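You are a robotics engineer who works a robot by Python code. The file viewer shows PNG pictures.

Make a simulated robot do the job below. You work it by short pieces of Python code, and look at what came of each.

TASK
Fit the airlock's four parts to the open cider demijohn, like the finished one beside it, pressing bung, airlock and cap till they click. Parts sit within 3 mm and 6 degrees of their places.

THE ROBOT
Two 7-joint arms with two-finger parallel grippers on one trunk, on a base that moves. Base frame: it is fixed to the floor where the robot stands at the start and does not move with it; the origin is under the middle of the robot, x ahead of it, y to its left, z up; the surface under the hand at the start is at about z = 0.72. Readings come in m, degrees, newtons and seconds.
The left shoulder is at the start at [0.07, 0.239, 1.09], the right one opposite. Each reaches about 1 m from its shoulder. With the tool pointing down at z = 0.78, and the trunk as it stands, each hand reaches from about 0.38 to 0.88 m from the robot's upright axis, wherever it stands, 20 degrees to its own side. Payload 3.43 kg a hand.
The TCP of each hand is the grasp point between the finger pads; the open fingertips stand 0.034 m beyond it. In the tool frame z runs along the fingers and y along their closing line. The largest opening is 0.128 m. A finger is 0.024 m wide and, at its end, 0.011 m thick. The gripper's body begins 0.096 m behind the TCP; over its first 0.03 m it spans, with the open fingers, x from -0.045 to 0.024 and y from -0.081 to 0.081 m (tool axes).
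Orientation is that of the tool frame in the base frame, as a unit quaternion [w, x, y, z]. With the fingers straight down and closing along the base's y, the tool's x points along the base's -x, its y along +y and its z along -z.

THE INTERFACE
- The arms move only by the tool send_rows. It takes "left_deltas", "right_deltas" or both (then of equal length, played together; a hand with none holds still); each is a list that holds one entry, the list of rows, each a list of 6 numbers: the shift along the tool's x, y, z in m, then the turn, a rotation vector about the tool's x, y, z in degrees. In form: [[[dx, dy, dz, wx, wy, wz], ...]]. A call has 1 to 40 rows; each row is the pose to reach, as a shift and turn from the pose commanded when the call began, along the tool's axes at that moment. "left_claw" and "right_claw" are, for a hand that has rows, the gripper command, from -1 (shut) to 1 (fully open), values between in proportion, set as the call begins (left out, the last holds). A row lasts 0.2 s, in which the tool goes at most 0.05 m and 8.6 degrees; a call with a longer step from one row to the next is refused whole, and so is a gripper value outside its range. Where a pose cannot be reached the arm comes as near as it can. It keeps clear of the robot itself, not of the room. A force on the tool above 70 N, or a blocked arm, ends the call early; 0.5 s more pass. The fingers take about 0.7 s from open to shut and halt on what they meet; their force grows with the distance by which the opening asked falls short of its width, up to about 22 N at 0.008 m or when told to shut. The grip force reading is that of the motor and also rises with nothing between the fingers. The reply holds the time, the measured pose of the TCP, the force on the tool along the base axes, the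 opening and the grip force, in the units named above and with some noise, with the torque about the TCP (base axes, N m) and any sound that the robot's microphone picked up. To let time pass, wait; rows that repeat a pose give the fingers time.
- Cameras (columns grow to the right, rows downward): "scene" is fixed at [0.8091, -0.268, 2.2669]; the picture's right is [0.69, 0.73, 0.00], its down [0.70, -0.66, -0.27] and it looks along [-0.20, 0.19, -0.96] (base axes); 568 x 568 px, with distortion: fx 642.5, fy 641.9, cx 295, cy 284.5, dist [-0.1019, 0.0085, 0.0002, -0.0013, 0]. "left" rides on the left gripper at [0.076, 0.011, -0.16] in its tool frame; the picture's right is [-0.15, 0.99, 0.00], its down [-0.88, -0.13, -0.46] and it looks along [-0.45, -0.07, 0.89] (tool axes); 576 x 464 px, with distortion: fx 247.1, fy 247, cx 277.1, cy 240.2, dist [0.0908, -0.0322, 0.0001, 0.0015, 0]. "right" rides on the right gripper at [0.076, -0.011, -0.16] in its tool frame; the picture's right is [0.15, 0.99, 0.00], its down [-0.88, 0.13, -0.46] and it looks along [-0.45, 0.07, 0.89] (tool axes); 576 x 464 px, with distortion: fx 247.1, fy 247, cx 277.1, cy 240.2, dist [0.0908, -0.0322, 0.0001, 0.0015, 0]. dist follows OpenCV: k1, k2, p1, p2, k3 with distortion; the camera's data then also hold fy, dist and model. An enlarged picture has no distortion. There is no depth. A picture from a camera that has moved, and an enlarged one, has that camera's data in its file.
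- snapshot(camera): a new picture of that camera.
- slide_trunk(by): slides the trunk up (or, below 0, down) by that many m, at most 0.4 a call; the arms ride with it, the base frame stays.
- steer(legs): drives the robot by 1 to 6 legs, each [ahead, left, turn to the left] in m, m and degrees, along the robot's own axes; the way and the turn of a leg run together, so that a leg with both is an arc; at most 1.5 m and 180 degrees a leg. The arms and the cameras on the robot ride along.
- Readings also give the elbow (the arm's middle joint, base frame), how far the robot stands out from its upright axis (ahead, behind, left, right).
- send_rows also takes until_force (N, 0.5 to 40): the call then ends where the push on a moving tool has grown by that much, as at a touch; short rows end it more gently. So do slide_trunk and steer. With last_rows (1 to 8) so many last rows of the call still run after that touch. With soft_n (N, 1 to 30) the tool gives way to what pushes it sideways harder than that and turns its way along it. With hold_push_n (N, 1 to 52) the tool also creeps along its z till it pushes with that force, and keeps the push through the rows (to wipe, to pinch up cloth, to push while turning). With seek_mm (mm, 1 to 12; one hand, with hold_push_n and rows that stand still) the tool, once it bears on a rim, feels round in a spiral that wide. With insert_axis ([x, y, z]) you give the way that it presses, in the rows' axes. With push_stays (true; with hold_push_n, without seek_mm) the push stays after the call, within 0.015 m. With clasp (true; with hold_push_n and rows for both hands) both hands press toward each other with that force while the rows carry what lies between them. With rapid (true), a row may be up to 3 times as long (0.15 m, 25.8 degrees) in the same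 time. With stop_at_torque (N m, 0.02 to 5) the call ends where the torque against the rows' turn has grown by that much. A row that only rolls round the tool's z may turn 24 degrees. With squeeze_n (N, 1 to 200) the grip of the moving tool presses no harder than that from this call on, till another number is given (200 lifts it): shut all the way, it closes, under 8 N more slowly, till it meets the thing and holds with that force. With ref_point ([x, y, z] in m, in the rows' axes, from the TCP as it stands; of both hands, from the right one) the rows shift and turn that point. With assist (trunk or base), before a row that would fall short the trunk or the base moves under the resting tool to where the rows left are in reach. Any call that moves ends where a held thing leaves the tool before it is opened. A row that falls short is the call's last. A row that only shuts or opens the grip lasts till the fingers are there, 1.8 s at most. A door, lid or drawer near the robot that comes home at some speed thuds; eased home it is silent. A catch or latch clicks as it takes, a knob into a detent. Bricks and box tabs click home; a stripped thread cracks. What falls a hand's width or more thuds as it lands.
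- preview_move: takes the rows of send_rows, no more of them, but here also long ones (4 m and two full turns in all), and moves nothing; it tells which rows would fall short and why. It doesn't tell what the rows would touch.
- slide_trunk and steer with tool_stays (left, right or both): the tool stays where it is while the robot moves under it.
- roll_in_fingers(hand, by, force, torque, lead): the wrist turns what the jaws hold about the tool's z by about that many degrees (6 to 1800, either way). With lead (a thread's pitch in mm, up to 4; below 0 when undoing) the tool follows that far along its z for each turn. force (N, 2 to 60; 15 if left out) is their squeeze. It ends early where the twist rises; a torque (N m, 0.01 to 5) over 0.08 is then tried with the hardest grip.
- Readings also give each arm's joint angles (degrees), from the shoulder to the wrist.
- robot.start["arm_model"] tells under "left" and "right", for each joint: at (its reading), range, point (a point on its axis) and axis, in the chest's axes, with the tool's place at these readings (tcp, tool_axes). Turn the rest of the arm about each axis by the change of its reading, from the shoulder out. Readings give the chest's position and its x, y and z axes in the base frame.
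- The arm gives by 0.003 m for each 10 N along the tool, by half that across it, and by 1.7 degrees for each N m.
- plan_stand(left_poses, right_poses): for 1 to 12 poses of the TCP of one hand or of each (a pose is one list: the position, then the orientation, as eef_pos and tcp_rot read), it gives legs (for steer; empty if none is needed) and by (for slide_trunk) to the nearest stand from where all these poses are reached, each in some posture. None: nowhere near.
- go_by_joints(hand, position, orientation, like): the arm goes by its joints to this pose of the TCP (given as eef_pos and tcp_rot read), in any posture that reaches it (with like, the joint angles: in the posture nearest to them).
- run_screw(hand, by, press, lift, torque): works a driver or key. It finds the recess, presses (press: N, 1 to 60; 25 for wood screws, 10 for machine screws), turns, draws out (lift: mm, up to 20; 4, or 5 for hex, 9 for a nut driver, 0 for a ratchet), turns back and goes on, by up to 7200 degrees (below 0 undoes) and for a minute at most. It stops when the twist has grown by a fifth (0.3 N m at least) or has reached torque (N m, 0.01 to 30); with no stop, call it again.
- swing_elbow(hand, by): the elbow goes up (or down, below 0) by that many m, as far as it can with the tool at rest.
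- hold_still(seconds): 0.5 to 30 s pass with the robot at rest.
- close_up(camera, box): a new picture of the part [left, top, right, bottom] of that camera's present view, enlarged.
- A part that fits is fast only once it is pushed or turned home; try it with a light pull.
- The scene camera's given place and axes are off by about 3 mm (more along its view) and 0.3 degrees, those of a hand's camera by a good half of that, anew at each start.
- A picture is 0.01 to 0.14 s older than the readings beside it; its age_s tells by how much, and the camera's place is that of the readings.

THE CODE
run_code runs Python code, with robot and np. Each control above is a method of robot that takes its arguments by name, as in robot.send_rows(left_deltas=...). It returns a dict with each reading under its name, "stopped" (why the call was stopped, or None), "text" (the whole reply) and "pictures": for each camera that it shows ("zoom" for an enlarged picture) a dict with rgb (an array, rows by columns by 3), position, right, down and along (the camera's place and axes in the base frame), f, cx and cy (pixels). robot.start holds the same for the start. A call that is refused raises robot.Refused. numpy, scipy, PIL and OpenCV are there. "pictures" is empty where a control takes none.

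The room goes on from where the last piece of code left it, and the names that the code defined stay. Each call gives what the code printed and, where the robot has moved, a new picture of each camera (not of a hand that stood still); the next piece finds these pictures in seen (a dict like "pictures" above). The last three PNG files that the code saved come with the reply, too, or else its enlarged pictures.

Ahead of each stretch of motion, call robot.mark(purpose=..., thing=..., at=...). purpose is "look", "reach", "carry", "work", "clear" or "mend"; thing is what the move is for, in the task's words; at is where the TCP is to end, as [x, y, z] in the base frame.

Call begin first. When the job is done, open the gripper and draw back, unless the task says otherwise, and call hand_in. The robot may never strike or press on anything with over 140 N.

Request:
begin()

```text
The code runs in /workdir/runs/start0.
t: 0.0
left_eef_pos: [0.4927, 0.397, 1.0987]
left_tcp_rot: [0.0, -0.001, 1.0, 0.0]
left_wrist_force: [0.1, 0.3, -0.1]
left_torque: [-0.03, 0.04, 0.02]
left_grip_width: 0.1281
left_grip_force: 0.1
left_joint angles: [-19.1, 130.1, 30.2, 107.7, 127.3, -83.7, 33.0]
left_elbow: [0.189, 0.5601, 1.3555]
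right_eef_pos: [0.4415, -0.02, 1.1207]
right_tcp_rot: [-0.001, 0.0, 1.0, -0.001]
right_wrist_force: [-0.2, 0.0, 0.2]
right_torque: [-0.01, -0.03, 0.01]
right_grip_width: 0.1279
right_grip_force: 0.2
right_joint angles: [104.4, 15.1, -62.3, 108.8, -64.8, 113.9, -77.4]
right_elbow: [0.4737, -0.3198, 1.2084]
trunk travel left (down, up): [-0.57, 0.37]
robot x, y, heading: [-0.0007, 0.0014, -0.1]
stands out: [0.553, 0.299, 0.647, 0.394]
chest position: [0.0034, 0.0012, 1.0894]
chest axes: [[1.0, 0.0, -0.0035], [0.0, 1.0, -0.0013], [0.0035, 0.0013, 1.0]]
at 0 s; pictures: scene, right, left
```

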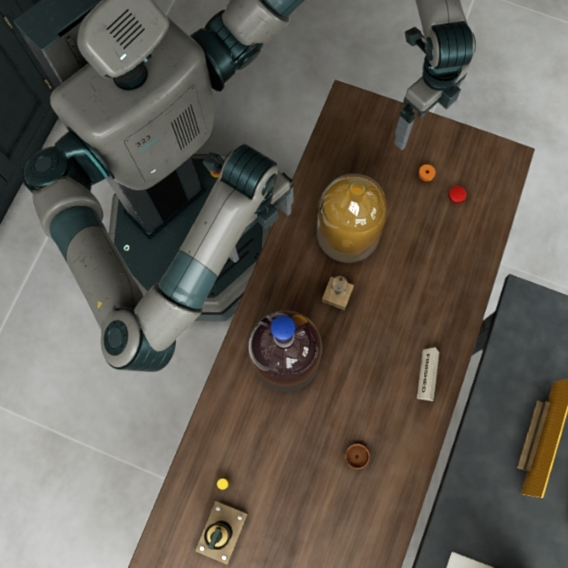

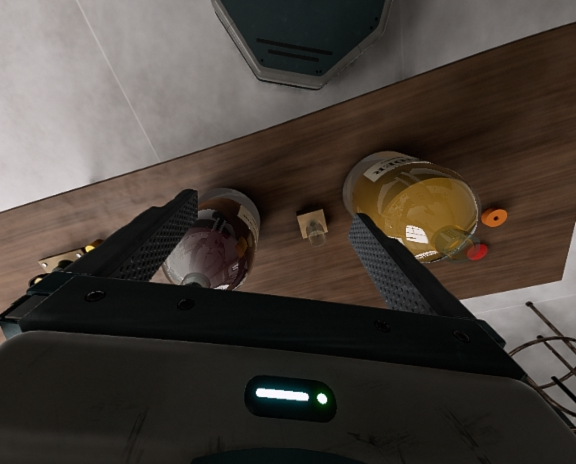

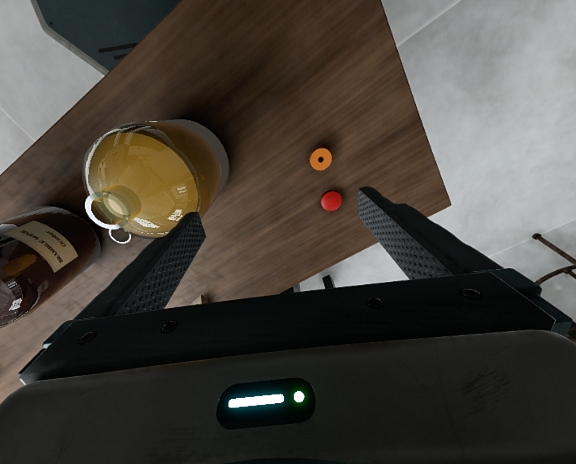

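```python
print(robot.start.keys())
print(robot.start['arm_model'])
from PIL import Image
def cu(cam, box, name):
    r = robot.close_up(camera=cam, box=box)
    p = r['pictures']['zoom']
    Image.fromarray(p['rgb']).save(name)
    return p
z1=cu('scene',[230,290,340,400],'z1.png')
z2=cu('scene',[300,160,400,320],'z2.png')
z3=cu('scene',[395,140,490,235],'z3.png')
print({k:(v if k!='rgb' else v.shape) for k,v in z1.items()})
print({k:(v if k!='rgb' else v.shape) for k,v in robot.start['pictures']['scene'].items()})
```

```text
dict_keys(['stopped', 'text', 't', 'left_eef_pos', 'left_tcp_rot', 'left_wrist_force', 'left_torque', 'left_grip_width', 'left_grip_force', 'left_joint angles', 'left_elbow', 'right_eef_pos', 'right_tcp_rot', 'right_wrist_force', 'right_torque', 'right_grip_width', 'right_grip_force', 'right_joint angles', 'right_elbow', 'trunk travel left (down, up)', 'robot x, y, heading', 'stands out', 'chest position', 'chest axes', 'pictures', 'arm_model'])
{'left': {'at': [-19.14, 130.08, 30.21, 107.66, 127.28, -83.67, 33.04], 'range': [[-66.0, 170.0], [-23.0, 147.0], [-147.0, 147.0], [2.0, 144.0], [-164.0, 164.0], [-115.0, 115.0], [-172.0, 172.0]], 'point': [[0.0662, 0.1618, 0.0008], [0.0662, 0.238, 0.0009], [0.093, 0.3362, 0.0793], [0.1864, 0.5548, 0.265], [0.2921, 0.5172, 0.2734], [0.4832, 0.3934, 0.2492], [0.4835, 0.3935, 0.1942]], 'axis': [[0.0, -1.0, -0.0013], [0.9459, 0.0004, -0.3245], [-0.2089, -0.7644, -0.61], [0.2614, 0.5574, -0.788], [-0.8346, 0.5407, 0.1056], [-0.5442, -0.839, -0.0053], [-0.0068, -0.0019, 1.0]], 'slides': [False, False, False, False, False, False, False], 'tcp': [0.4848, 0.3939, 0.0132], 'tool_axes': [[-1.0, -0.0012, -0.0068], [-0.0012, 1.0, 0.0019], [0.0068, 0.0019, -1.0]]}, 'right': {'at': [104.38, 15.08, -62.25, 108.77, -64.84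, 113.86, -77.42], 'range': [[-66.0, 170.0], [-23.0, 147.0], [-147.0, 147.0], [2.0, 144.0], [-164.0, 164.0], [-115.0, 115.0], [-172.0, 172.0]], 'point': [[0.0662, -0.1648, 0.0004], [0.0662, -0.2409, 0.0003], [0.1863, -0.2744, 0.0315], [0.4699, -0.3246, 0.1209], [0.4783, -0.2276, 0.1773], [0.4324, -0.0234, 0.2699], [0.4327, -0.0233, 0.2149]], 'axis': [[0.0, -1.0, -0.0013], [0.2518, 0.0013, -0.9678], [0.9345, -0.2605, 0.2428], [-0.34, -0.4507, 0.8254], [-0.2007, 0.8922, 0.4045], [-0.9761, -0.217, -0.0056], [0.0054, 0.0012, -1.0]], 'slides': [False, False, False, False, False, False, False], 'tcp': [0.4337, -0.0231, 0.0339], 'tool_axes': [[-1.0, 0.0008, -0.0054], [0.0008, 1.0, 0.0012], [0.0054, 0.0012, -1.0]]}}
{'position': array([ 0.8091, -0.268 ,  2.2669]), 'right': array([0.6874, 0.7263, 0.    ]), 'down': array([ 0.699 , -0.6616, -0.2714]), 'along': array([-0.1971,  0.1866, -0.9625]), 'f': 3300.5, 'cx': 335.2, 'cy': -28.6, 'age_s': 0.041, 'rgb': (568, 568, 3)}
{'position': array([ 0.8091, -0.268 ,  2.2669]), 'right': array([0.6874, 0.7263, 0.    ]), 'down': array([ 0.699 , -0.6616, -0.2714]), 'along': array([-0.1971,  0.1866, -0.9625]), 'f': 642.5, 'cx': 295.0, 'cy': 284.5, 'fy': 641.9, 'dist': array([-0.1019,  0.0085,  0.0002, -0.0013,  0.    ]), 'model': 'radial', 'age_s': 0.041, 'rgb': (568, 568, 3)}
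at 0 s; pictures: z1.png, z2.png, z3.png
```

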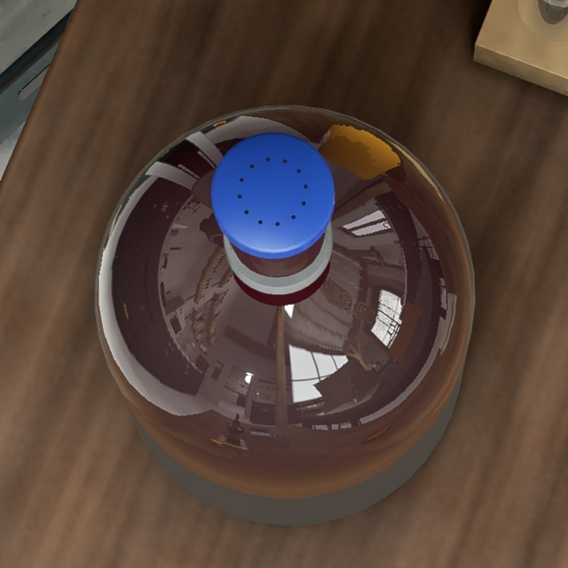

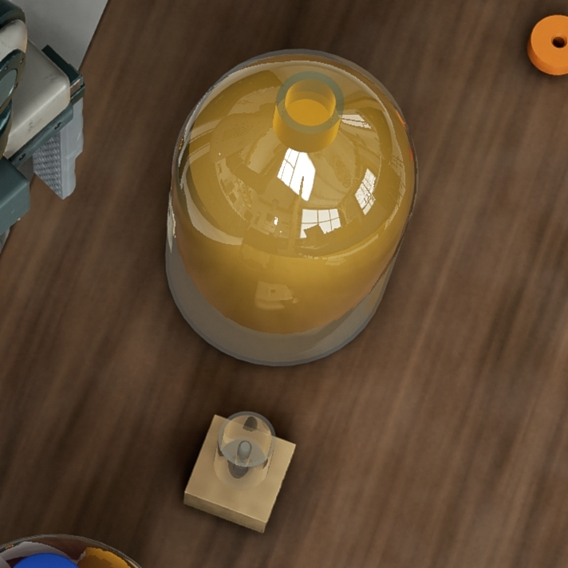

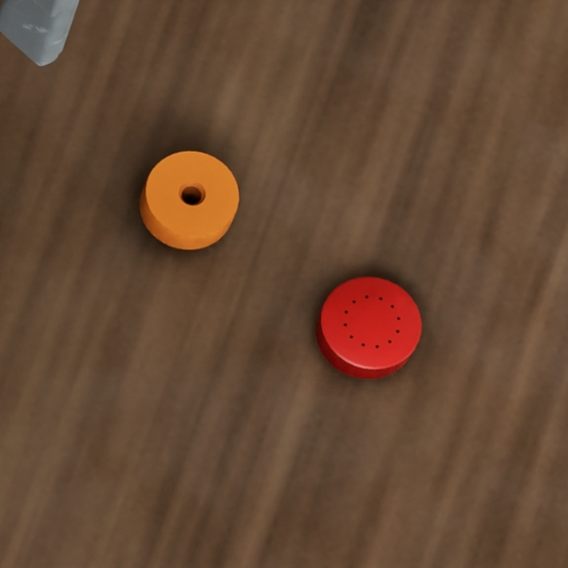

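```python
z4=cu('scene',[175,465,275,565],'z4.png')
z5=cu('scene',[335,335,485,485],'z5.png')
z6=cu('scene',[303,255,378,330],'z6.png')
```

```text
at 0 s; pictures: z4.png, z5.png, z6.png
```

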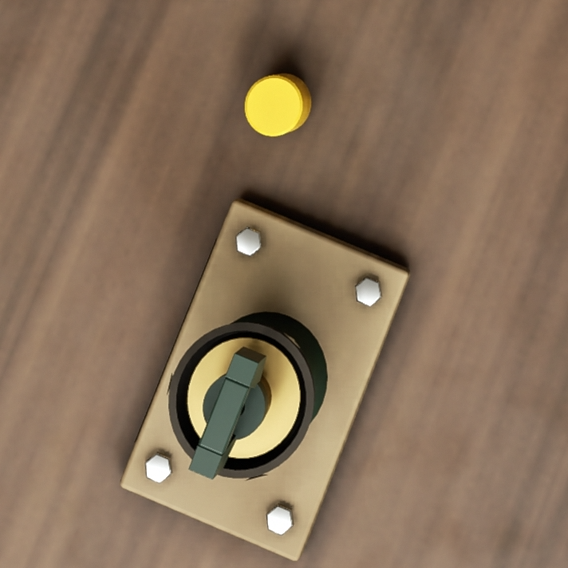

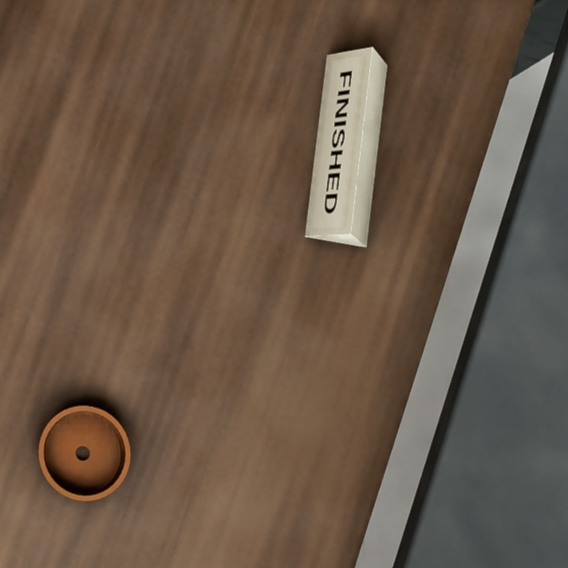

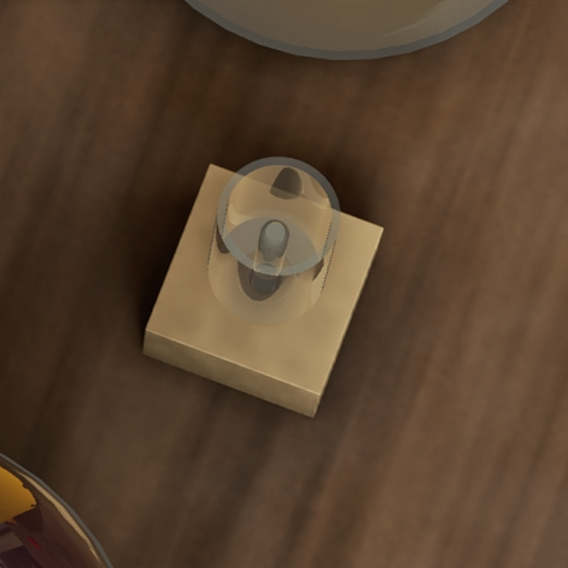

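```python
z7=cu('right',[270,185,360,275],'z7.png')
z8=cu('right',[140,180,280,320],'z8.png')
z9=cu('right',[30,210,130,310],'z9.png')
```

```text
at 0 s; pictures: z7.png, z8.png, z9.png
```

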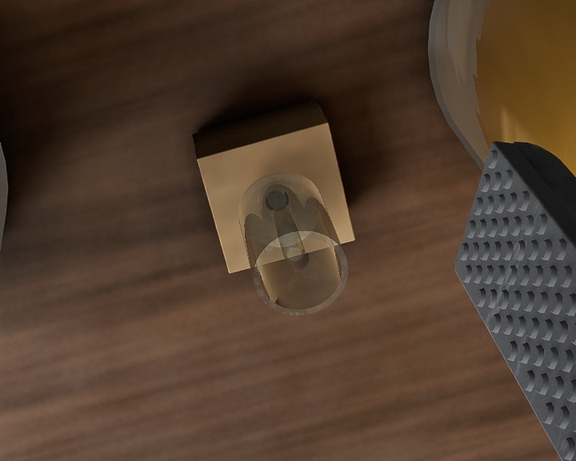

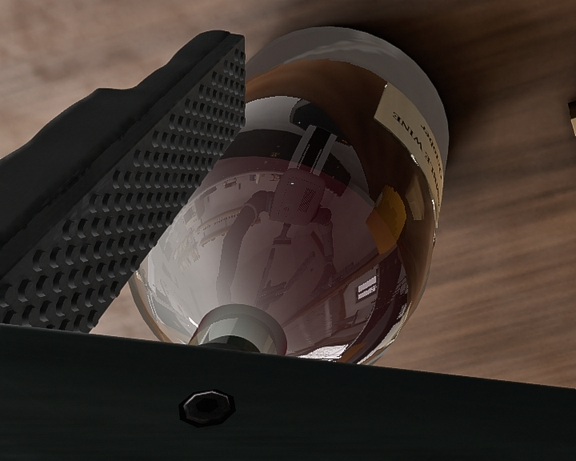

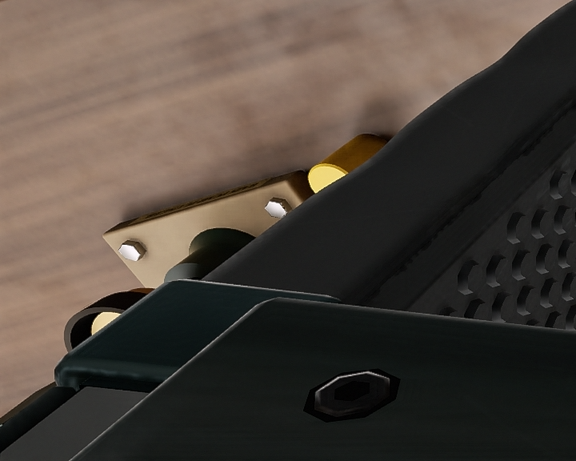

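```python
import cv2
from scipy.spatial.transform import Rotation as Rot
def ray(p,u,v):
    f=p['f']; fy=p.get('fy',f)
    if 'dist' in p and p['dist'] is not None:
        K=np.array([[f,0,p['cx']],[0,fy,p['cy']],[0,0,1.]])
        x,y=cv2.undistortPointsIter(np.array([[[u,v]]],float),K,np.array(p['dist'],float),None,None,(3,100,1e-10))[0,0]
    else:
        x=(u-p['cx'])/f; y=(v-p['cy'])/fy
    d=np.array(p['along'])+x*np.array(p['right'])+y*np.array(p['down'])
    return np.array(p['position'],float), d/np.linalg.norm(d)
def onz(p,u,v,z):
    o,d=ray(p,u,v); return o+d*(z-o[2])/d[2]
def proj(p,P):
    P=np.atleast_2d(P)-np.array(p['position'])
    X=np.stack([P@np.array(p['right']),P@np.array(p['down']),P@np.array(p['along'])],1)
    x=X[:,0]/X[:,2]; y=X[:,1]/X[:,2]
    f=p['f']; fy=p.get('fy',f)
    if 'dist' in p and p['dist'] is not None:
        k1,k2,p1,p2,k3=p['dist']; r2=x*x+y*y
        s=1+k1*r2+k2*r2**2+k3*r2**3
        x,y=x*s+2*p1*x*y+p2*(r2+2*x*x), y*s+p1*(r2+2*y*y)+2*p2*x*y
    return np.stack([p['cx']+f*x,p['cy']+fy*y],1)
def tri(*obs):
    A=np.zeros((3,3)); b=np.zeros(3); rs=[]
    for p,u,v in obs:
        o,d=ray(p,u,v); M=np.eye(3)-np.outer(d,d); A+=M; b+=M@o; rs.append((o,M))
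    X=np.linalg.solve(A,b)
    return X,[round(float(np.linalg.norm(M@(X-o)))*1000,1) for o,M in rs]
np.set_printoptions(precision=4,suppress=True)
z10=cu('left',[280,135,376,225],'z10.png')
z11=cu('left',[65,165,161,255],'z11.png')
z12=cu('right',[420,195,516,275],'z12.png')
```

```text
at 0 s; pictures: z10.png, z11.png, z12.png
```

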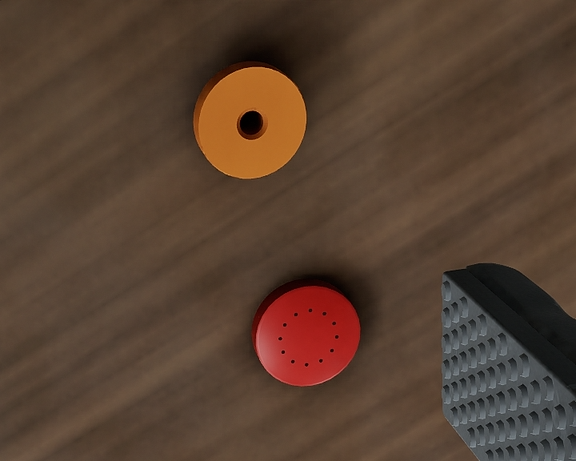

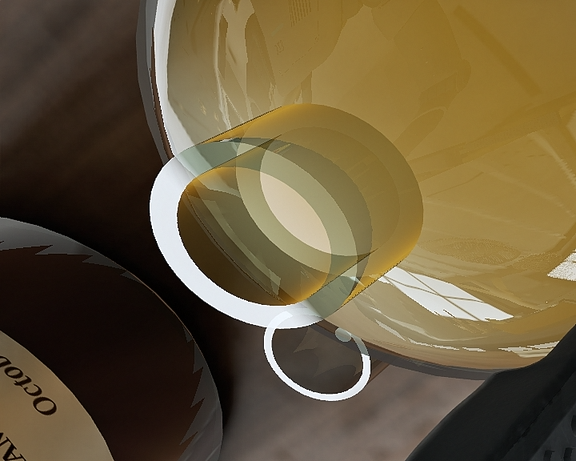

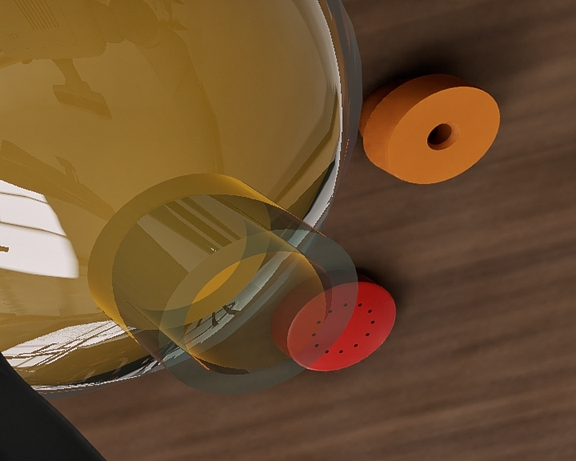

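```python
print('bung',tri((z3,192,195),(z10,251,124),(z12,441,137)))
print('cap',tri((z3,371,322),(z10,309,337),(z12,343,328)))
print('neck',tri((z2,310,102),(z11,255,236),(z12,258,311)))
print('airlock',tri((z6,279,216),(z7,301,272),(z11,317,355)))
print('float',tri((z4,274,105),(z9,328,178)))
print('bung',tri((z10,251,124),(z12,441,137)))
print('cap',tri((z10,309,337),(z12,343,328)))
print('neck',tri((z11,255,236),(z12,258,311)))
print('airlock',tri((z7,301,272),(z11,317,355)))
# block corners
for a,b in [((211,165),(328,123)),((383,229),(355,240)),((320,395),(229,273)),((146,330),(196,159))]:
    print('block',tri((z6,*a),(z7,*b)))
s=robot.start['pictures']['scene']
for uv in [(335,80),(534,149),(128,567),(402,567)]:
    print('table',onz(s,*uv,0.72))
z13=cu('scene',[325,158,390,223],'z13.png')
z14=cu('left',[0,185,150,335],'z14.png')
```

```text
bung (array([0.5126, 0.4845, 0.7432]), [4.4, 2.7, 2.6])
cap (array([0.6073, 0.5056, 0.7265]), [4.4, 2.9, 3.0])
neck (array([0.4859, 0.2186, 1.0027]), [3.1, 1.7, 2.7])
airlock (array([0.5818, 0.0858, 0.824 ]), [4.3, 3.6, 1.9])
float (array([ 0.724 , -0.4226,  0.7478]), [5.7, 5.7])
bung (array([0.5124, 0.4822, 0.7424]), [1.3, 1.3])
cap (array([0.6072, 0.5034, 0.7256]), [1.8, 1.8])
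neck (array([0.4854, 0.2163, 1.002 ]), [1.1, 1.1])
airlock (array([0.5808, 0.0836, 0.8232]), [1.7, 1.7])
block (array([0.5433, 0.1033, 0.7398]), [3.0, 3.0])
block (array([0.5978, 0.1288, 0.7403]), [2.9, 2.9])
block (array([0.6232, 0.0739, 0.7417]), [3.4, 3.4])
block (array([0.5687, 0.048 , 0.7418]), [3.5, 3.5])
table [0.1392 0.5197 0.72  ]
table [0.661  0.7674 0.72  ]
table [ 0.7173 -0.7044  0.72  ]
table [ 1.1447 -0.2501  0.72  ]
at 0 s; pictures: z13.png, z14.png
```

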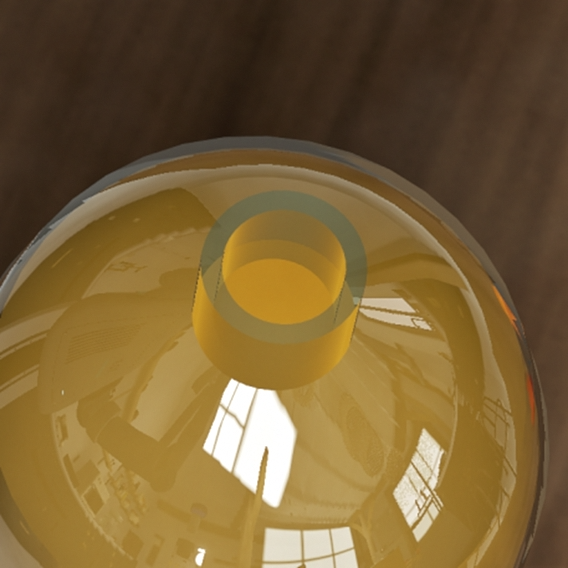

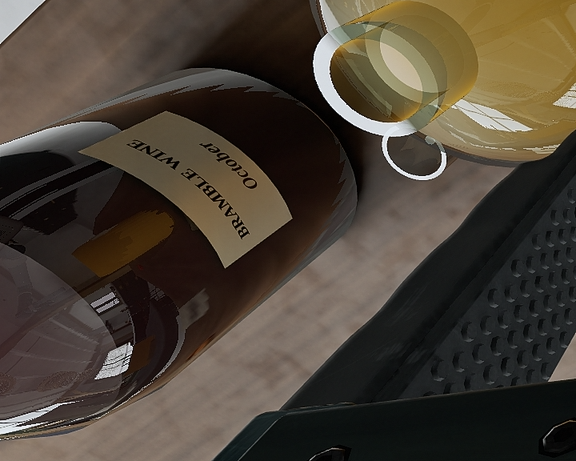

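```python
from scipy.optimize import least_squares
def circ(p,pts,z):
    P=np.array([onz(p,u,v,z) for u,v in pts])[:,:2]
    c0=P.mean(0)
    r=least_squares(lambda q:np.linalg.norm(P-q[:2],axis=1)-q[2],[*c0,0.02])
    return r.x, np.abs(r.fun).max()
print('neck outer',circ(z13,[(284,190),(367,266),(284,343),(201,266)],1.002))
print('neck inner',circ(z13,[(284,210),(346,266),(284,324),(222,266)],1.002))
print('bung top',circ(z10,[(252,67),(306,120),(248,178),(197,124)],0.7425))
print('bung hole',circ(z10,[(252,108),(267,124),(251,140),(236,124)],0.7425))
print('cap top',circ(z10,[(311,286),(360,333),(305,386),(256,340)],0.726))
print('airlock rim',circ(z6,[(279,157),(341,216),(279,276),(217,216)],0.823))
print('airlock rim',circ(z7,[(301,231),(348,270),(301,315),(254,273)],0.823))
print('airlock inner',circ(z6,[(279,165),(333,216),(279,268),(225,216)],0.823))
print('float',circ(z4,[(274,75),(303,105),(274,135),(245,105)],0.745))
for z in (1.08,1.09,1.10,1.11): print('blue cap',z,circ(z1,[(273,132),(335,194),(273,253),(211,194)],z))
print('wine base',circ(z1,[(140,430),(200,495),(290,524),(400,490),(450,420)],0.712))
print('cider base',circ(z2,[(168,275),(200,335),(280,366),(345,345),(385,295)],0.712))
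for z in (0.86,0.88,0.90): print('wine body',z,circ(z1,[(96,290),(140,165),(280,105),(430,170),(475,290)],z))
def crop(p,box,scale,name=None,gamma=1.0):
    im=Image.fromarray((255*(p['rgb']/255.)**gamma).astype(np.uint8)).crop(box); im=im.resize((im.width*scale,im.height*scale),Image.BICUBIC)
    if name: im.save(name)
    return im
crop(z12,(340,50,520,200),5,'c1.png',0.7); crop(z1,(190,120,360,330),4,'c2.png',0.7); crop(z9,(290,110,410,210),6,'c3.png',0.7)
```

```text
neck outer (array([0.4867, 0.2221, 0.0206]), np.float64(3.2677209833575915e-06))
neck inner (array([0.4868, 0.222 , 0.0153]), np.float64(1.849820221554166e-05))
bung top (array([0.5135, 0.4822, 0.0209]), np.float64(0.00016241106362614027))
bung hole (array([0.5138, 0.4822, 0.006 ]), np.float64(1.071900650275251e-05))
cap top (array([0.6088, 0.5028, 0.0223]), np.float64(6.08940792433503e-05))
airlock rim (array([0.584 , 0.0897, 0.0192]), np.float64(2.2989669709910093e-05))
airlock rim (array([0.5798, 0.0837, 0.0189]), np.float64(3.835428653341591e-05))
airlock inner (array([0.584 , 0.0897, 0.0166]), np.float64(7.241328670708203e-05))
float (array([ 0.7276, -0.4186,  0.0121]), np.float64(7.356822623795327e-05))
blue cap 1.08 (array([ 0.6115, -0.1123,  0.0227]), np.float64(6.129906017008496e-05))
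blue cap 1.09 (array([ 0.6131, -0.1136,  0.0225]), np.float64(6.078259662008548e-05))
blue cap 1.1 (array([ 0.6148, -0.1149,  0.0223]), np.float64(6.026613304953646e-05))
blue cap 1.11 (array([ 0.6165, -0.1162,  0.0221]), np.float64(5.97496694981596e-05))
wine base (array([ 0.6137, -0.1098,  0.0808]), np.float64(0.0009325276843616531))
cider base (array([0.4848, 0.2293, 0.0816]), np.float64(0.0006964627298726295))
wine body 0.86 (array([ 0.609 , -0.1087,  0.0819]), np.float64(0.0012907689216860169))
wine body 0.88 (array([ 0.6118, -0.111 ,  0.0808]), np.float64(0.0012724198010073268))
wine body 0.9 (array([ 0.6146, -0.1132,  0.0796]), np.float64(0.001254070680133848))
at 0 s; pictures: c1.png, c2.png, c3.png
```

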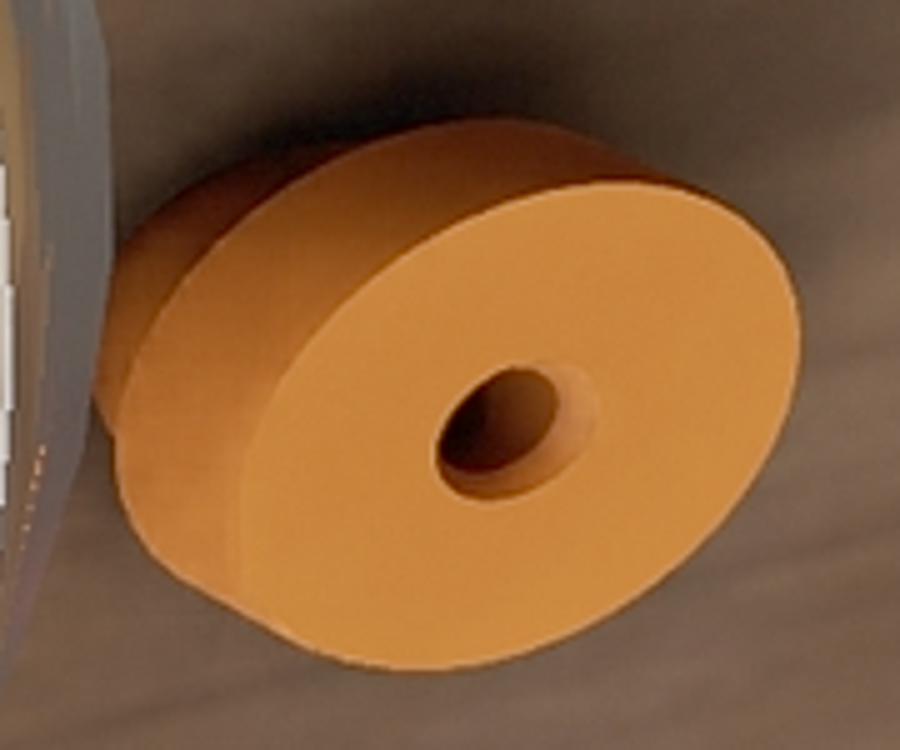

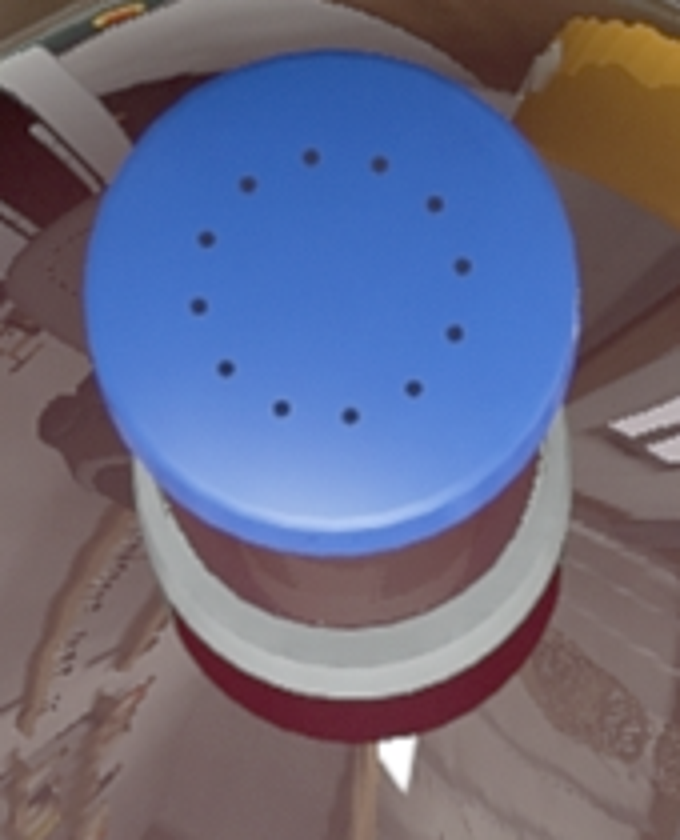

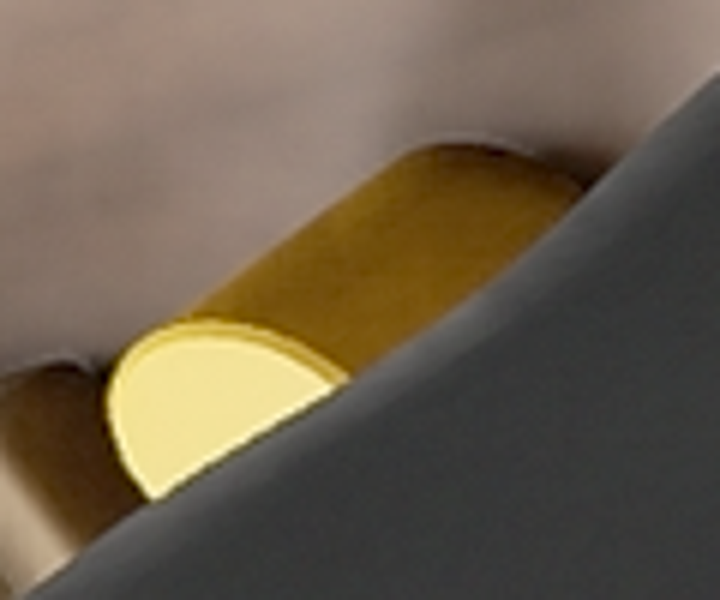

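```python
def zbelow(p,uvtop,uvbot,ztop):
    T=onz(p,*uvtop,ztop); o,d=ray(p,*uvbot)
    t=np.dot(T[:2]-o[:2],d[:2])/np.dot(d[:2],d[:2]); X=o+t*d
    return round(X[2],4), round(np.linalg.norm(X[:2]-T[:2])*1000,2)
print('block',zbelow(z7,(196,159),(193,135),0.741),zbelow(z7,(328,123),(320,100),0.741),zbelow(z6,(146,330),(143,353),0.741),zbelow(z6,(320,395),(315,417),0.741))
print('tube top',zbelow(z6,(279,216),(274,237),0.823),zbelow(z11,(317,355),(343,334),0.823))
print('body bottom',zbelow(z6,(279,276),(266,325),0.823),zbelow(z7,(301,231),(281,173),0.823))
print('bung flange',zbelow(z12,(340+240/5,50+515/5),(340+116/5,50+450/5),0.7425))
print('float h',zbelow(z9,(290+195/6,110+318/6),(290+450/6,110+143/6),0.745))
print('cap h',zbelow(z3,(371,369),(368,380),0.726), zbelow(z12,(287,343),(272,331),0.726))
print('neck h',zbelow(z13,(284,343),(274,389),1.002))
print('finished: cap bottom, body bottom, bung top, bung bottom', zbelow(z1,(273,253),(274,259),1.097))
for nm,uv,r in [('body bot',(190+345/4,120+627/4),0.019),('bung top',(190+350/4,120+672/4),0.021),('bung bot',(190+355/4,120+699/4),0.021),('neck bot',(190+365/4,120+743/4),0.0206)]:
    from scipy.optimize import brentq
    print(nm,brentq(lambda z:np.linalg.norm(onz(z1,*uv,z)[:2]-[0.6143,-0.1145])-r,0.90,1.03) if False else [ (z,round(np.linalg.norm(onz(z1,*uv,z)[:2]-[0.6143,-0.1145]),4)) for z in (0.97,1.0,1.02,1.04)])
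crop(z7,(220,150,380,330),5,'c1.png',0.8); crop(z6,(190,140,360,340),4,'c2.png',0.8); crop(z12,(260,260,410,390),6,'c3.png',0.7)
```

```text
block (np.float64(0.7104), np.float64(0.73)) (np.float64(0.7111), np.float64(1.21)) (np.float64(0.7107), np.float64(0.25)) (np.float64(0.7112), np.float64(0.63))
tube top (np.float64(0.7989), np.float64(0.06)) (np.float64(0.8046), np.float64(0.1))
body bottom (np.float64(0.7627), np.float64(0.11)) (np.float64(0.7622), np.float64(0.03))
bung flange (np.float64(0.7287), np.float64(0.15))
float h (np.float64(0.7104), np.float64(0.6))
cap h (np.float64(0.7154), np.float64(1.44)) (np.float64(0.7157), np.float64(0.15))
neck h (np.float64(0.9734), np.float64(0.19))
finished: cap bottom, body bottom, bung top, bung bottom (np.float64(1.0854), np.float64(0.15))
body bot [(0.97, np.float64(0.0076)), (1.0, np.float64(0.0131)), (1.02, np.float64(0.0167)), (1.04, np.float64(0.0204))]
bung top [(0.97, np.float64(0.012)), (1.0, np.float64(0.0175)), (1.02, np.float64(0.0211)), (1.04, np.float64(0.0247))]
bung bot [(0.97, np.float64(0.0147)), (1.0, np.float64(0.0201)), (1.02, np.float64(0.0237)), (1.04, np.float64(0.0273))]
neck bot [(0.97, np.float64(0.0192)), (1.0, np.float64(0.0245)), (1.02, np.float64(0.028)), (1.04, np.float64(0.0315))]
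at 0 s; pictures: c1.png, c2.png, c3.png
```

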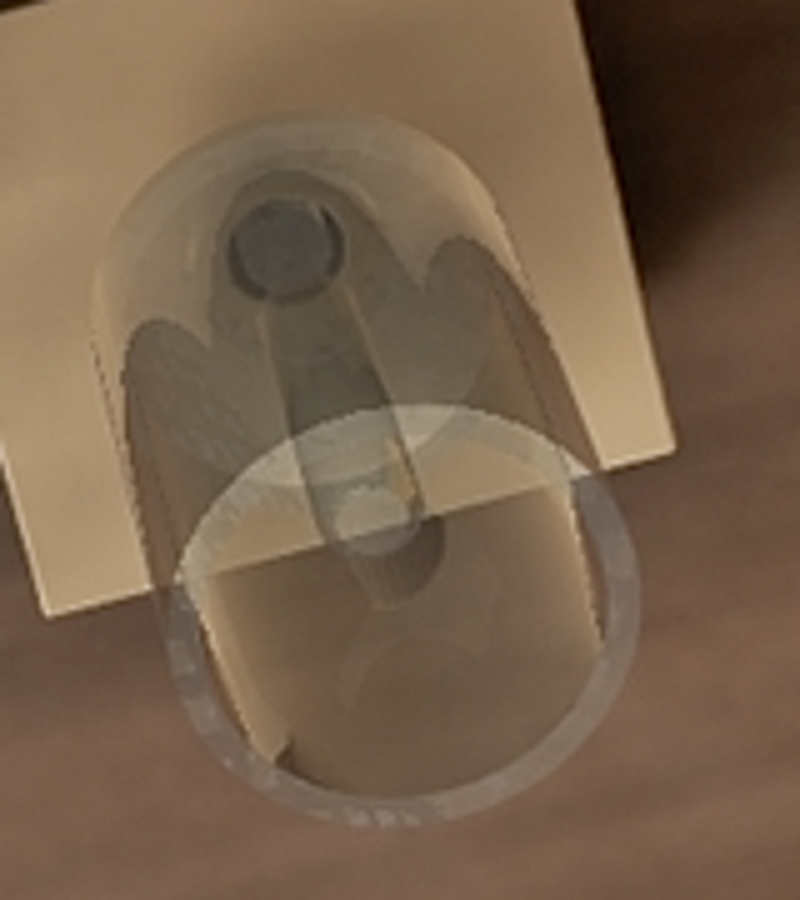

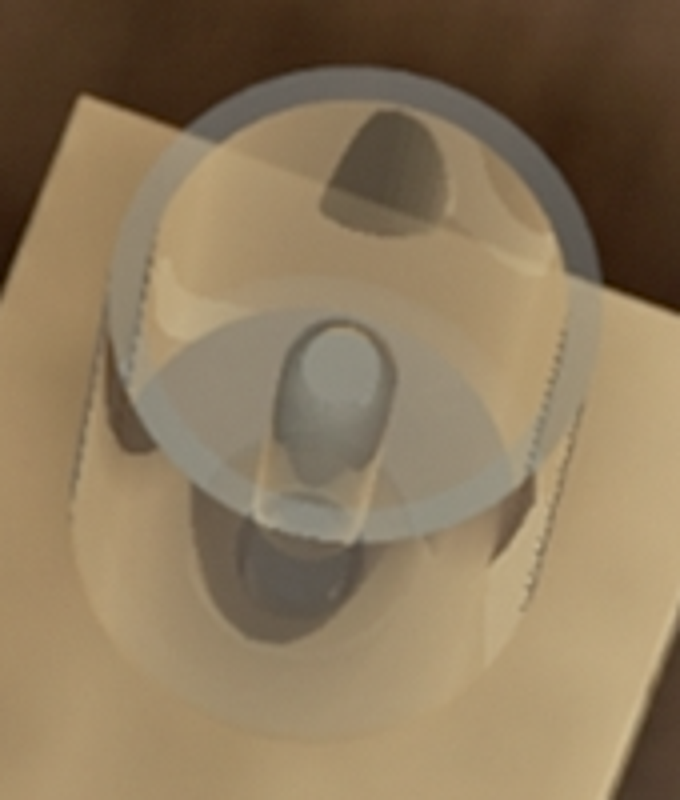

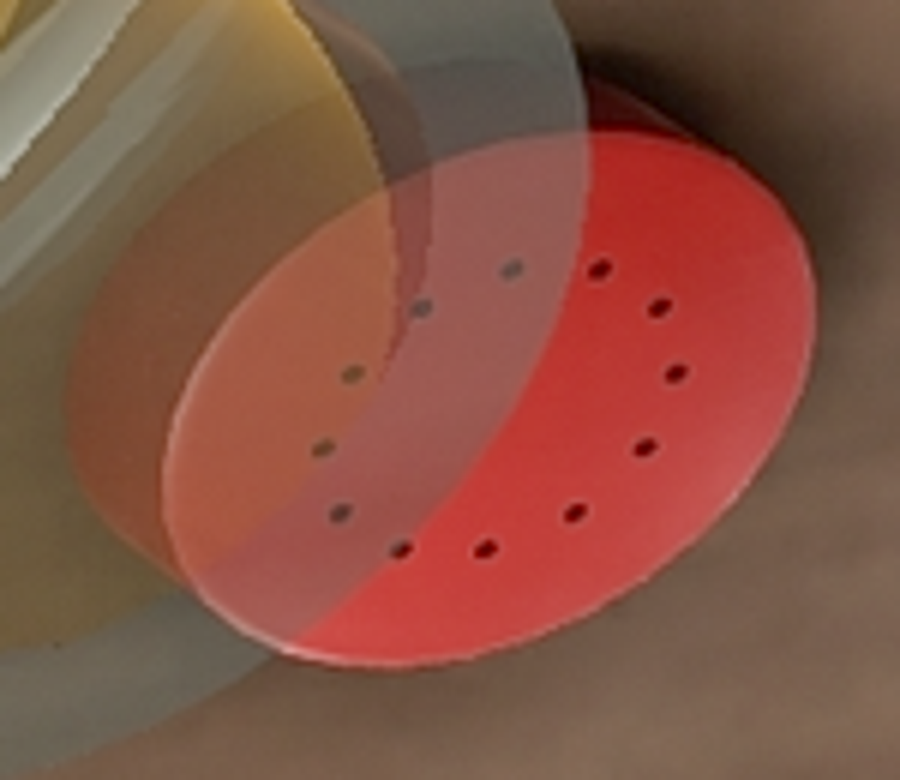

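```python
from scipy.interpolate import BSpline
S=dict(robot.start)
def upd(r):
    for k,v in r.items():
        if k!='pictures': S[k]=v
    return r
def q2R(q): return Rot.from_quat([q[1],q[2],q[3],q[0]])
def pose(h): return np.array(S[h+'_eef_pos'],float), q2R(S[h+'_tcp_rot'])
RD=q2R([0,0,1,0])
def down(yaw): return Rot.from_euler('z',yaw,degrees=True)*RD
def path(h,wps,R1=None,vmax=0.04,n=None,rspan=(0,1),blend=0.05,start=None):
    p0,R0=start or pose(h)
    if R1 is None: R1=R0
    W=[p0]+[np.array(w,float) for w in wps]
    pts=[W[0]]
    for i in range(1,len(W)-1):
        a,b,c=W[i-1],W[i],W[i+1]
        la,lc=np.linalg.norm(b-a),np.linalg.norm(c-b)
        bl=blend[i-1] if isinstance(blend,(list,tuple)) else blend
        A=b+(a-b)/la*min(bl,la*(0.9 if i==1 else .5)); C=b+(c-b)/lc*min(bl,lc*(0.9 if i==len(W)-2 else .5))
        for t in np.linspace(0,1,15): pts.append((1-t)**2*A+2*t*(1-t)*b+t*t*C)
    pts.append(W[-1]); pts=np.array(pts)
    sl=np.r_[0,np.cumsum(np.linalg.norm(np.diff(pts,axis=0),axis=1)+1e-12)]
    rv=(R0.inv()*R1).as_rotvec(degrees=True)
    if n is None: n=int(max(3,np.ceil(sl[-1]*1.5/vmax),np.ceil(np.linalg.norm(rv)*1.5/7/(rspan[1]-rspan[0]))))
    rows=[];P=[]
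    for k in range(1,n+1):
        t=k/n; s=3*t*t-2*t**3
        p=np.array([np.interp(s*sl[-1],sl,pts[:,j]) for j in range(3)]); P.append(p)
        a=np.clip((s-rspan[0])/(rspan[1]-rspan[0]),0,1)
        rows.append([float(x) for x in np.r_[R0.inv().apply(p-p0),rv*a]])
    return rows
def show(r,h):
    print('t',r.get('t'),'stopped',r.get('stopped'))
    for k in ('eef_pos','tcp_rot','wrist_force','torque','grip_width','grip_force','elbow','joint angles'): print(' ',h,k,r.get(h+'_'+k))
    for l in r['text'].split('\n'):
        if not l.startswith(('left_','right_','t:','stands','chest axes','robot x')): print('  |',l)
def send(h,rows,claw=None,**kw):
    a={h+'_deltas':[rows]}
    if claw is not None: a[h+'_claw']=claw
    r=upd(robot.send_rows(**a,**kw)); show(r,h); return r
def claw(w): return float(np.clip(w/0.128*2-1,-1,1))
r=robot.preview_move(left_deltas=[path('left',[(0.513,0.482,0.90),(0.513,0.482,0.765)],down(0))]); print(r)
r=robot.preview_move(right_deltas=[path('right',[(0.581,0.084,1.08),(0.581,0.084,0.81)],down(-15))]); print(r)
r=robot.preview_move(right_deltas=[path('right',[(0.5,-0.3,1.12),(0.725,-0.42,0.77)],down(-15))]); print(r)
```

```text
{'stopped': None, 'text': 'every row is in reach', 'every row is in reach': '', 'pictures': {}}
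{'stopped': None, 'text': 'every row is in reach', 'every row is in reach': '', 'pictures': {}}
{'stopped': None, 'text': 'every row is in reach', 'every row is in reach': '', 'pictures': {}}
at 0 s; pictures: scene
```

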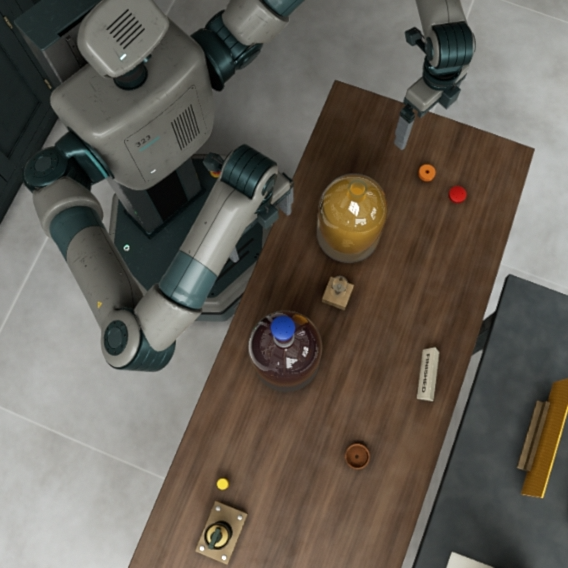

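```python
robot.mark(purpose='reach',thing='bung',at=[0.513,0.482,0.765])
r=send('left',path('left',[(0.513,0.482,0.93),(0.513,0.482,0.805)],down(0),blend=0.1),claw(0.075))
pb1=pose('left')
b1=cu('left',[220,160,360,300],'b1.png')
```

```text
t 3.7 stopped None
  left eef_pos [0.5127, 0.4808, 0.8051]
  left tcp_rot [-0.001, -0.001, 1.0, -0.001]
  left wrist_force [0.2, -0.3, 0.1]
  left torque [-0.01, -0.01, -0.01]
  left grip_width 0.0749
  left grip_force 0.1
  left elbow [0.2539, 0.6017, 1.2253]
  left joint angles [-45.3, 120.5, 19.3, 109.2, 102.7, -55.7, 32.3]
  | left joints allow a turn about the tool's z of: [200.0, -160.0]
  | trunk travel left (down, up): [-0.57, 0.37]
  | chest position: [0.0036, 0.0014, 1.0894]
at 4 s; pictures: scene, left, b1.png
```

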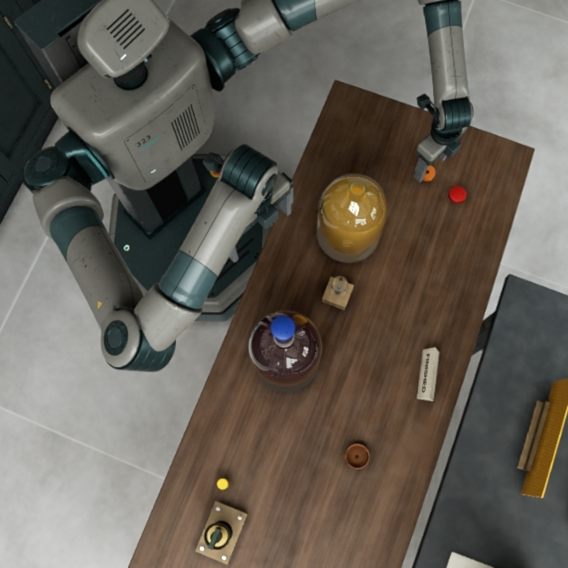

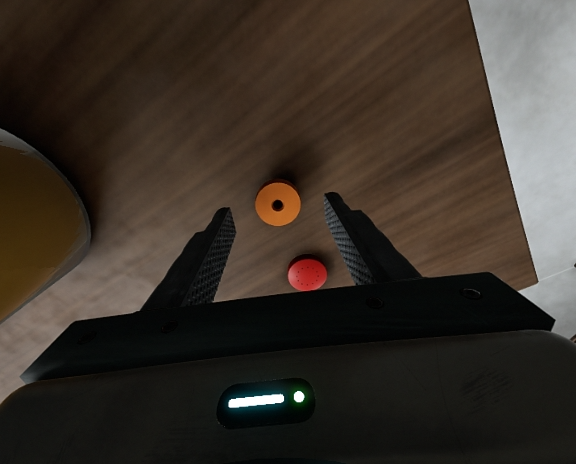

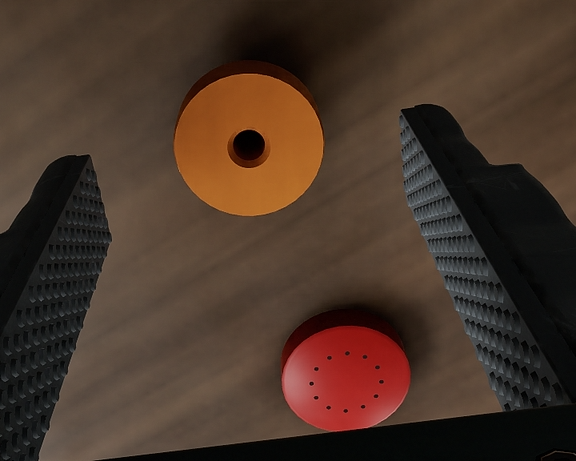

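```python
from scipy.ndimage import map_coordinates, gaussian_filter
from PIL import ImageDraw
def cpts(c,r,a=None):
    if a is None: a=np.linspace(0,360,73)
    a=np.radians(a); return np.array(c)+r*np.stack([np.cos(a),np.sin(a),0*a],1)
def edges(p,c,r,a,w=4):
    im=gaussian_filter(p['rgb'].astype(float),(0.7,0.7,0))
    uv=proj(p,cpts(c,r,a)); t=proj(p,cpts(c,r,a+0.5))-uv; t/=np.linalg.norm(t,axis=1)[:,None]; nn=np.stack([t[:,1],-t[:,0]],1)
    ss=np.arange(-w,w+.01,.1); out=[]
    for q,n in zip(uv,nn):
        L=q+ss[:,None]*n
        V=np.stack([map_coordinates(im[...,k],[L[:,1],L[:,0]],order=3,prefilter=False) for k in range(3)],1)
        g=np.linalg.norm(np.gradient(V,axis=0),axis=1); out.append(L[np.argmax(g)])
    return np.array(out)
def fitc(obs,c,r,fixr=False,fixz=False):
    def un(q): return np.array([q[0],q[1],c[2] if fixz else q[2]]), (r if fixr else q[3])
    R=[[ray(p,*uv) for uv in E] for p,E in obs]
    O=np.array([o for x in R for o,d in x]); D=np.array([d for x in R for o,d in x])
    def f(q):
        C,rr=un(q); X=O+D*((C[2]-O[:,2])/D[:,2])[:,None]
        return (np.linalg.norm(X[:,:2]-C[:2],axis=1)-rr)*1000
    s=least_squares(f,[*c,r],loss='soft_l1',f_scale=0.1,x_scale=0.001)
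    C,rr=un(s.x); return C,round(float(rr),5),round(float(np.median(np.abs(s.fun))),3)
def over(p,circles=(),pts=(),name='o.png',sc=2,gamma=0.8):
    im=Image.fromarray((255*(p['rgb']/255.)**gamma).astype(np.uint8)); im=im.resize((im.width*sc,im.height*sc),Image.BICUBIC); d=ImageDraw.Draw(im)
    for c,r in circles:
        for u,v in (proj(p,cpts(c,r))+.5)*sc: d.ellipse([u-1,v-1,u+.5,v+.5],fill=(0,255,0))
    for u,v in pts: u=(u+.5)*sc; v=(v+.5)*sc; d.ellipse([u-1.5,v-1.5,u+1.5,v+1.5],fill=(255,0,255))
    im.save(name)
A=np.arange(0,360,6.)
c,_=circ(b1,[(249,73),(324,143),(249,216),(174,146)],0.7425); print(c)
E1=edges(b1,[*c[:2],0.7425],c[2],A,2.5); E0=edges(z10,[0.5135,0.4822,0.7425],0.0209,A,2.5)
print('bung',fitc([(b1,E1),(z10,E0)],[*c[:2],0.7425],0.021), fitc([(b1,E1)],[*c[:2],0.7425],0.021,fixz=True), fitc([(z10,E0)],[*c[:2],0.7425],0.021,fixz=True))
print('cap',tri((b1,346.5,382),(z10,309.5,337.5)))
def intool(p,ps,u,v,axis,val):
    o,d=ray(p,u,v); o=ps[1].inv().apply(o-ps[0]); d=ps[1].inv().apply(d); return o+d*(val-o[axis])/d[axis]
for uv in [(90,155),(111,240),(401,110),(407,199)]: print(intool(b1,pb1,*uv,2,0.034))
crop(b1,(20,130,180,330),4,'c1.png',0.5); crop(b1,(370,80,530,280),4,'c2.png',0.5)
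```

```text
[0.5137 0.4806 0.0213]
bung (array([0.5121, 0.4809, 0.7475]), 0.02079, 0.257) (array([0.5136, 0.4805, 0.7425]), 0.02121, 0.028) (array([0.5136, 0.4823, 0.7425]), 0.02087, 0.08)
cap (array([0.6069, 0.5018, 0.7316]), [0.7, 0.7])
[ 0.0126 -0.0382  0.034 ]
[-0.0111 -0.0383  0.034 ]
[0.0126 0.0393 0.034 ]
[-0.011   0.0393  0.034 ]
at 4 s; pictures: c1.png, c2.png
```

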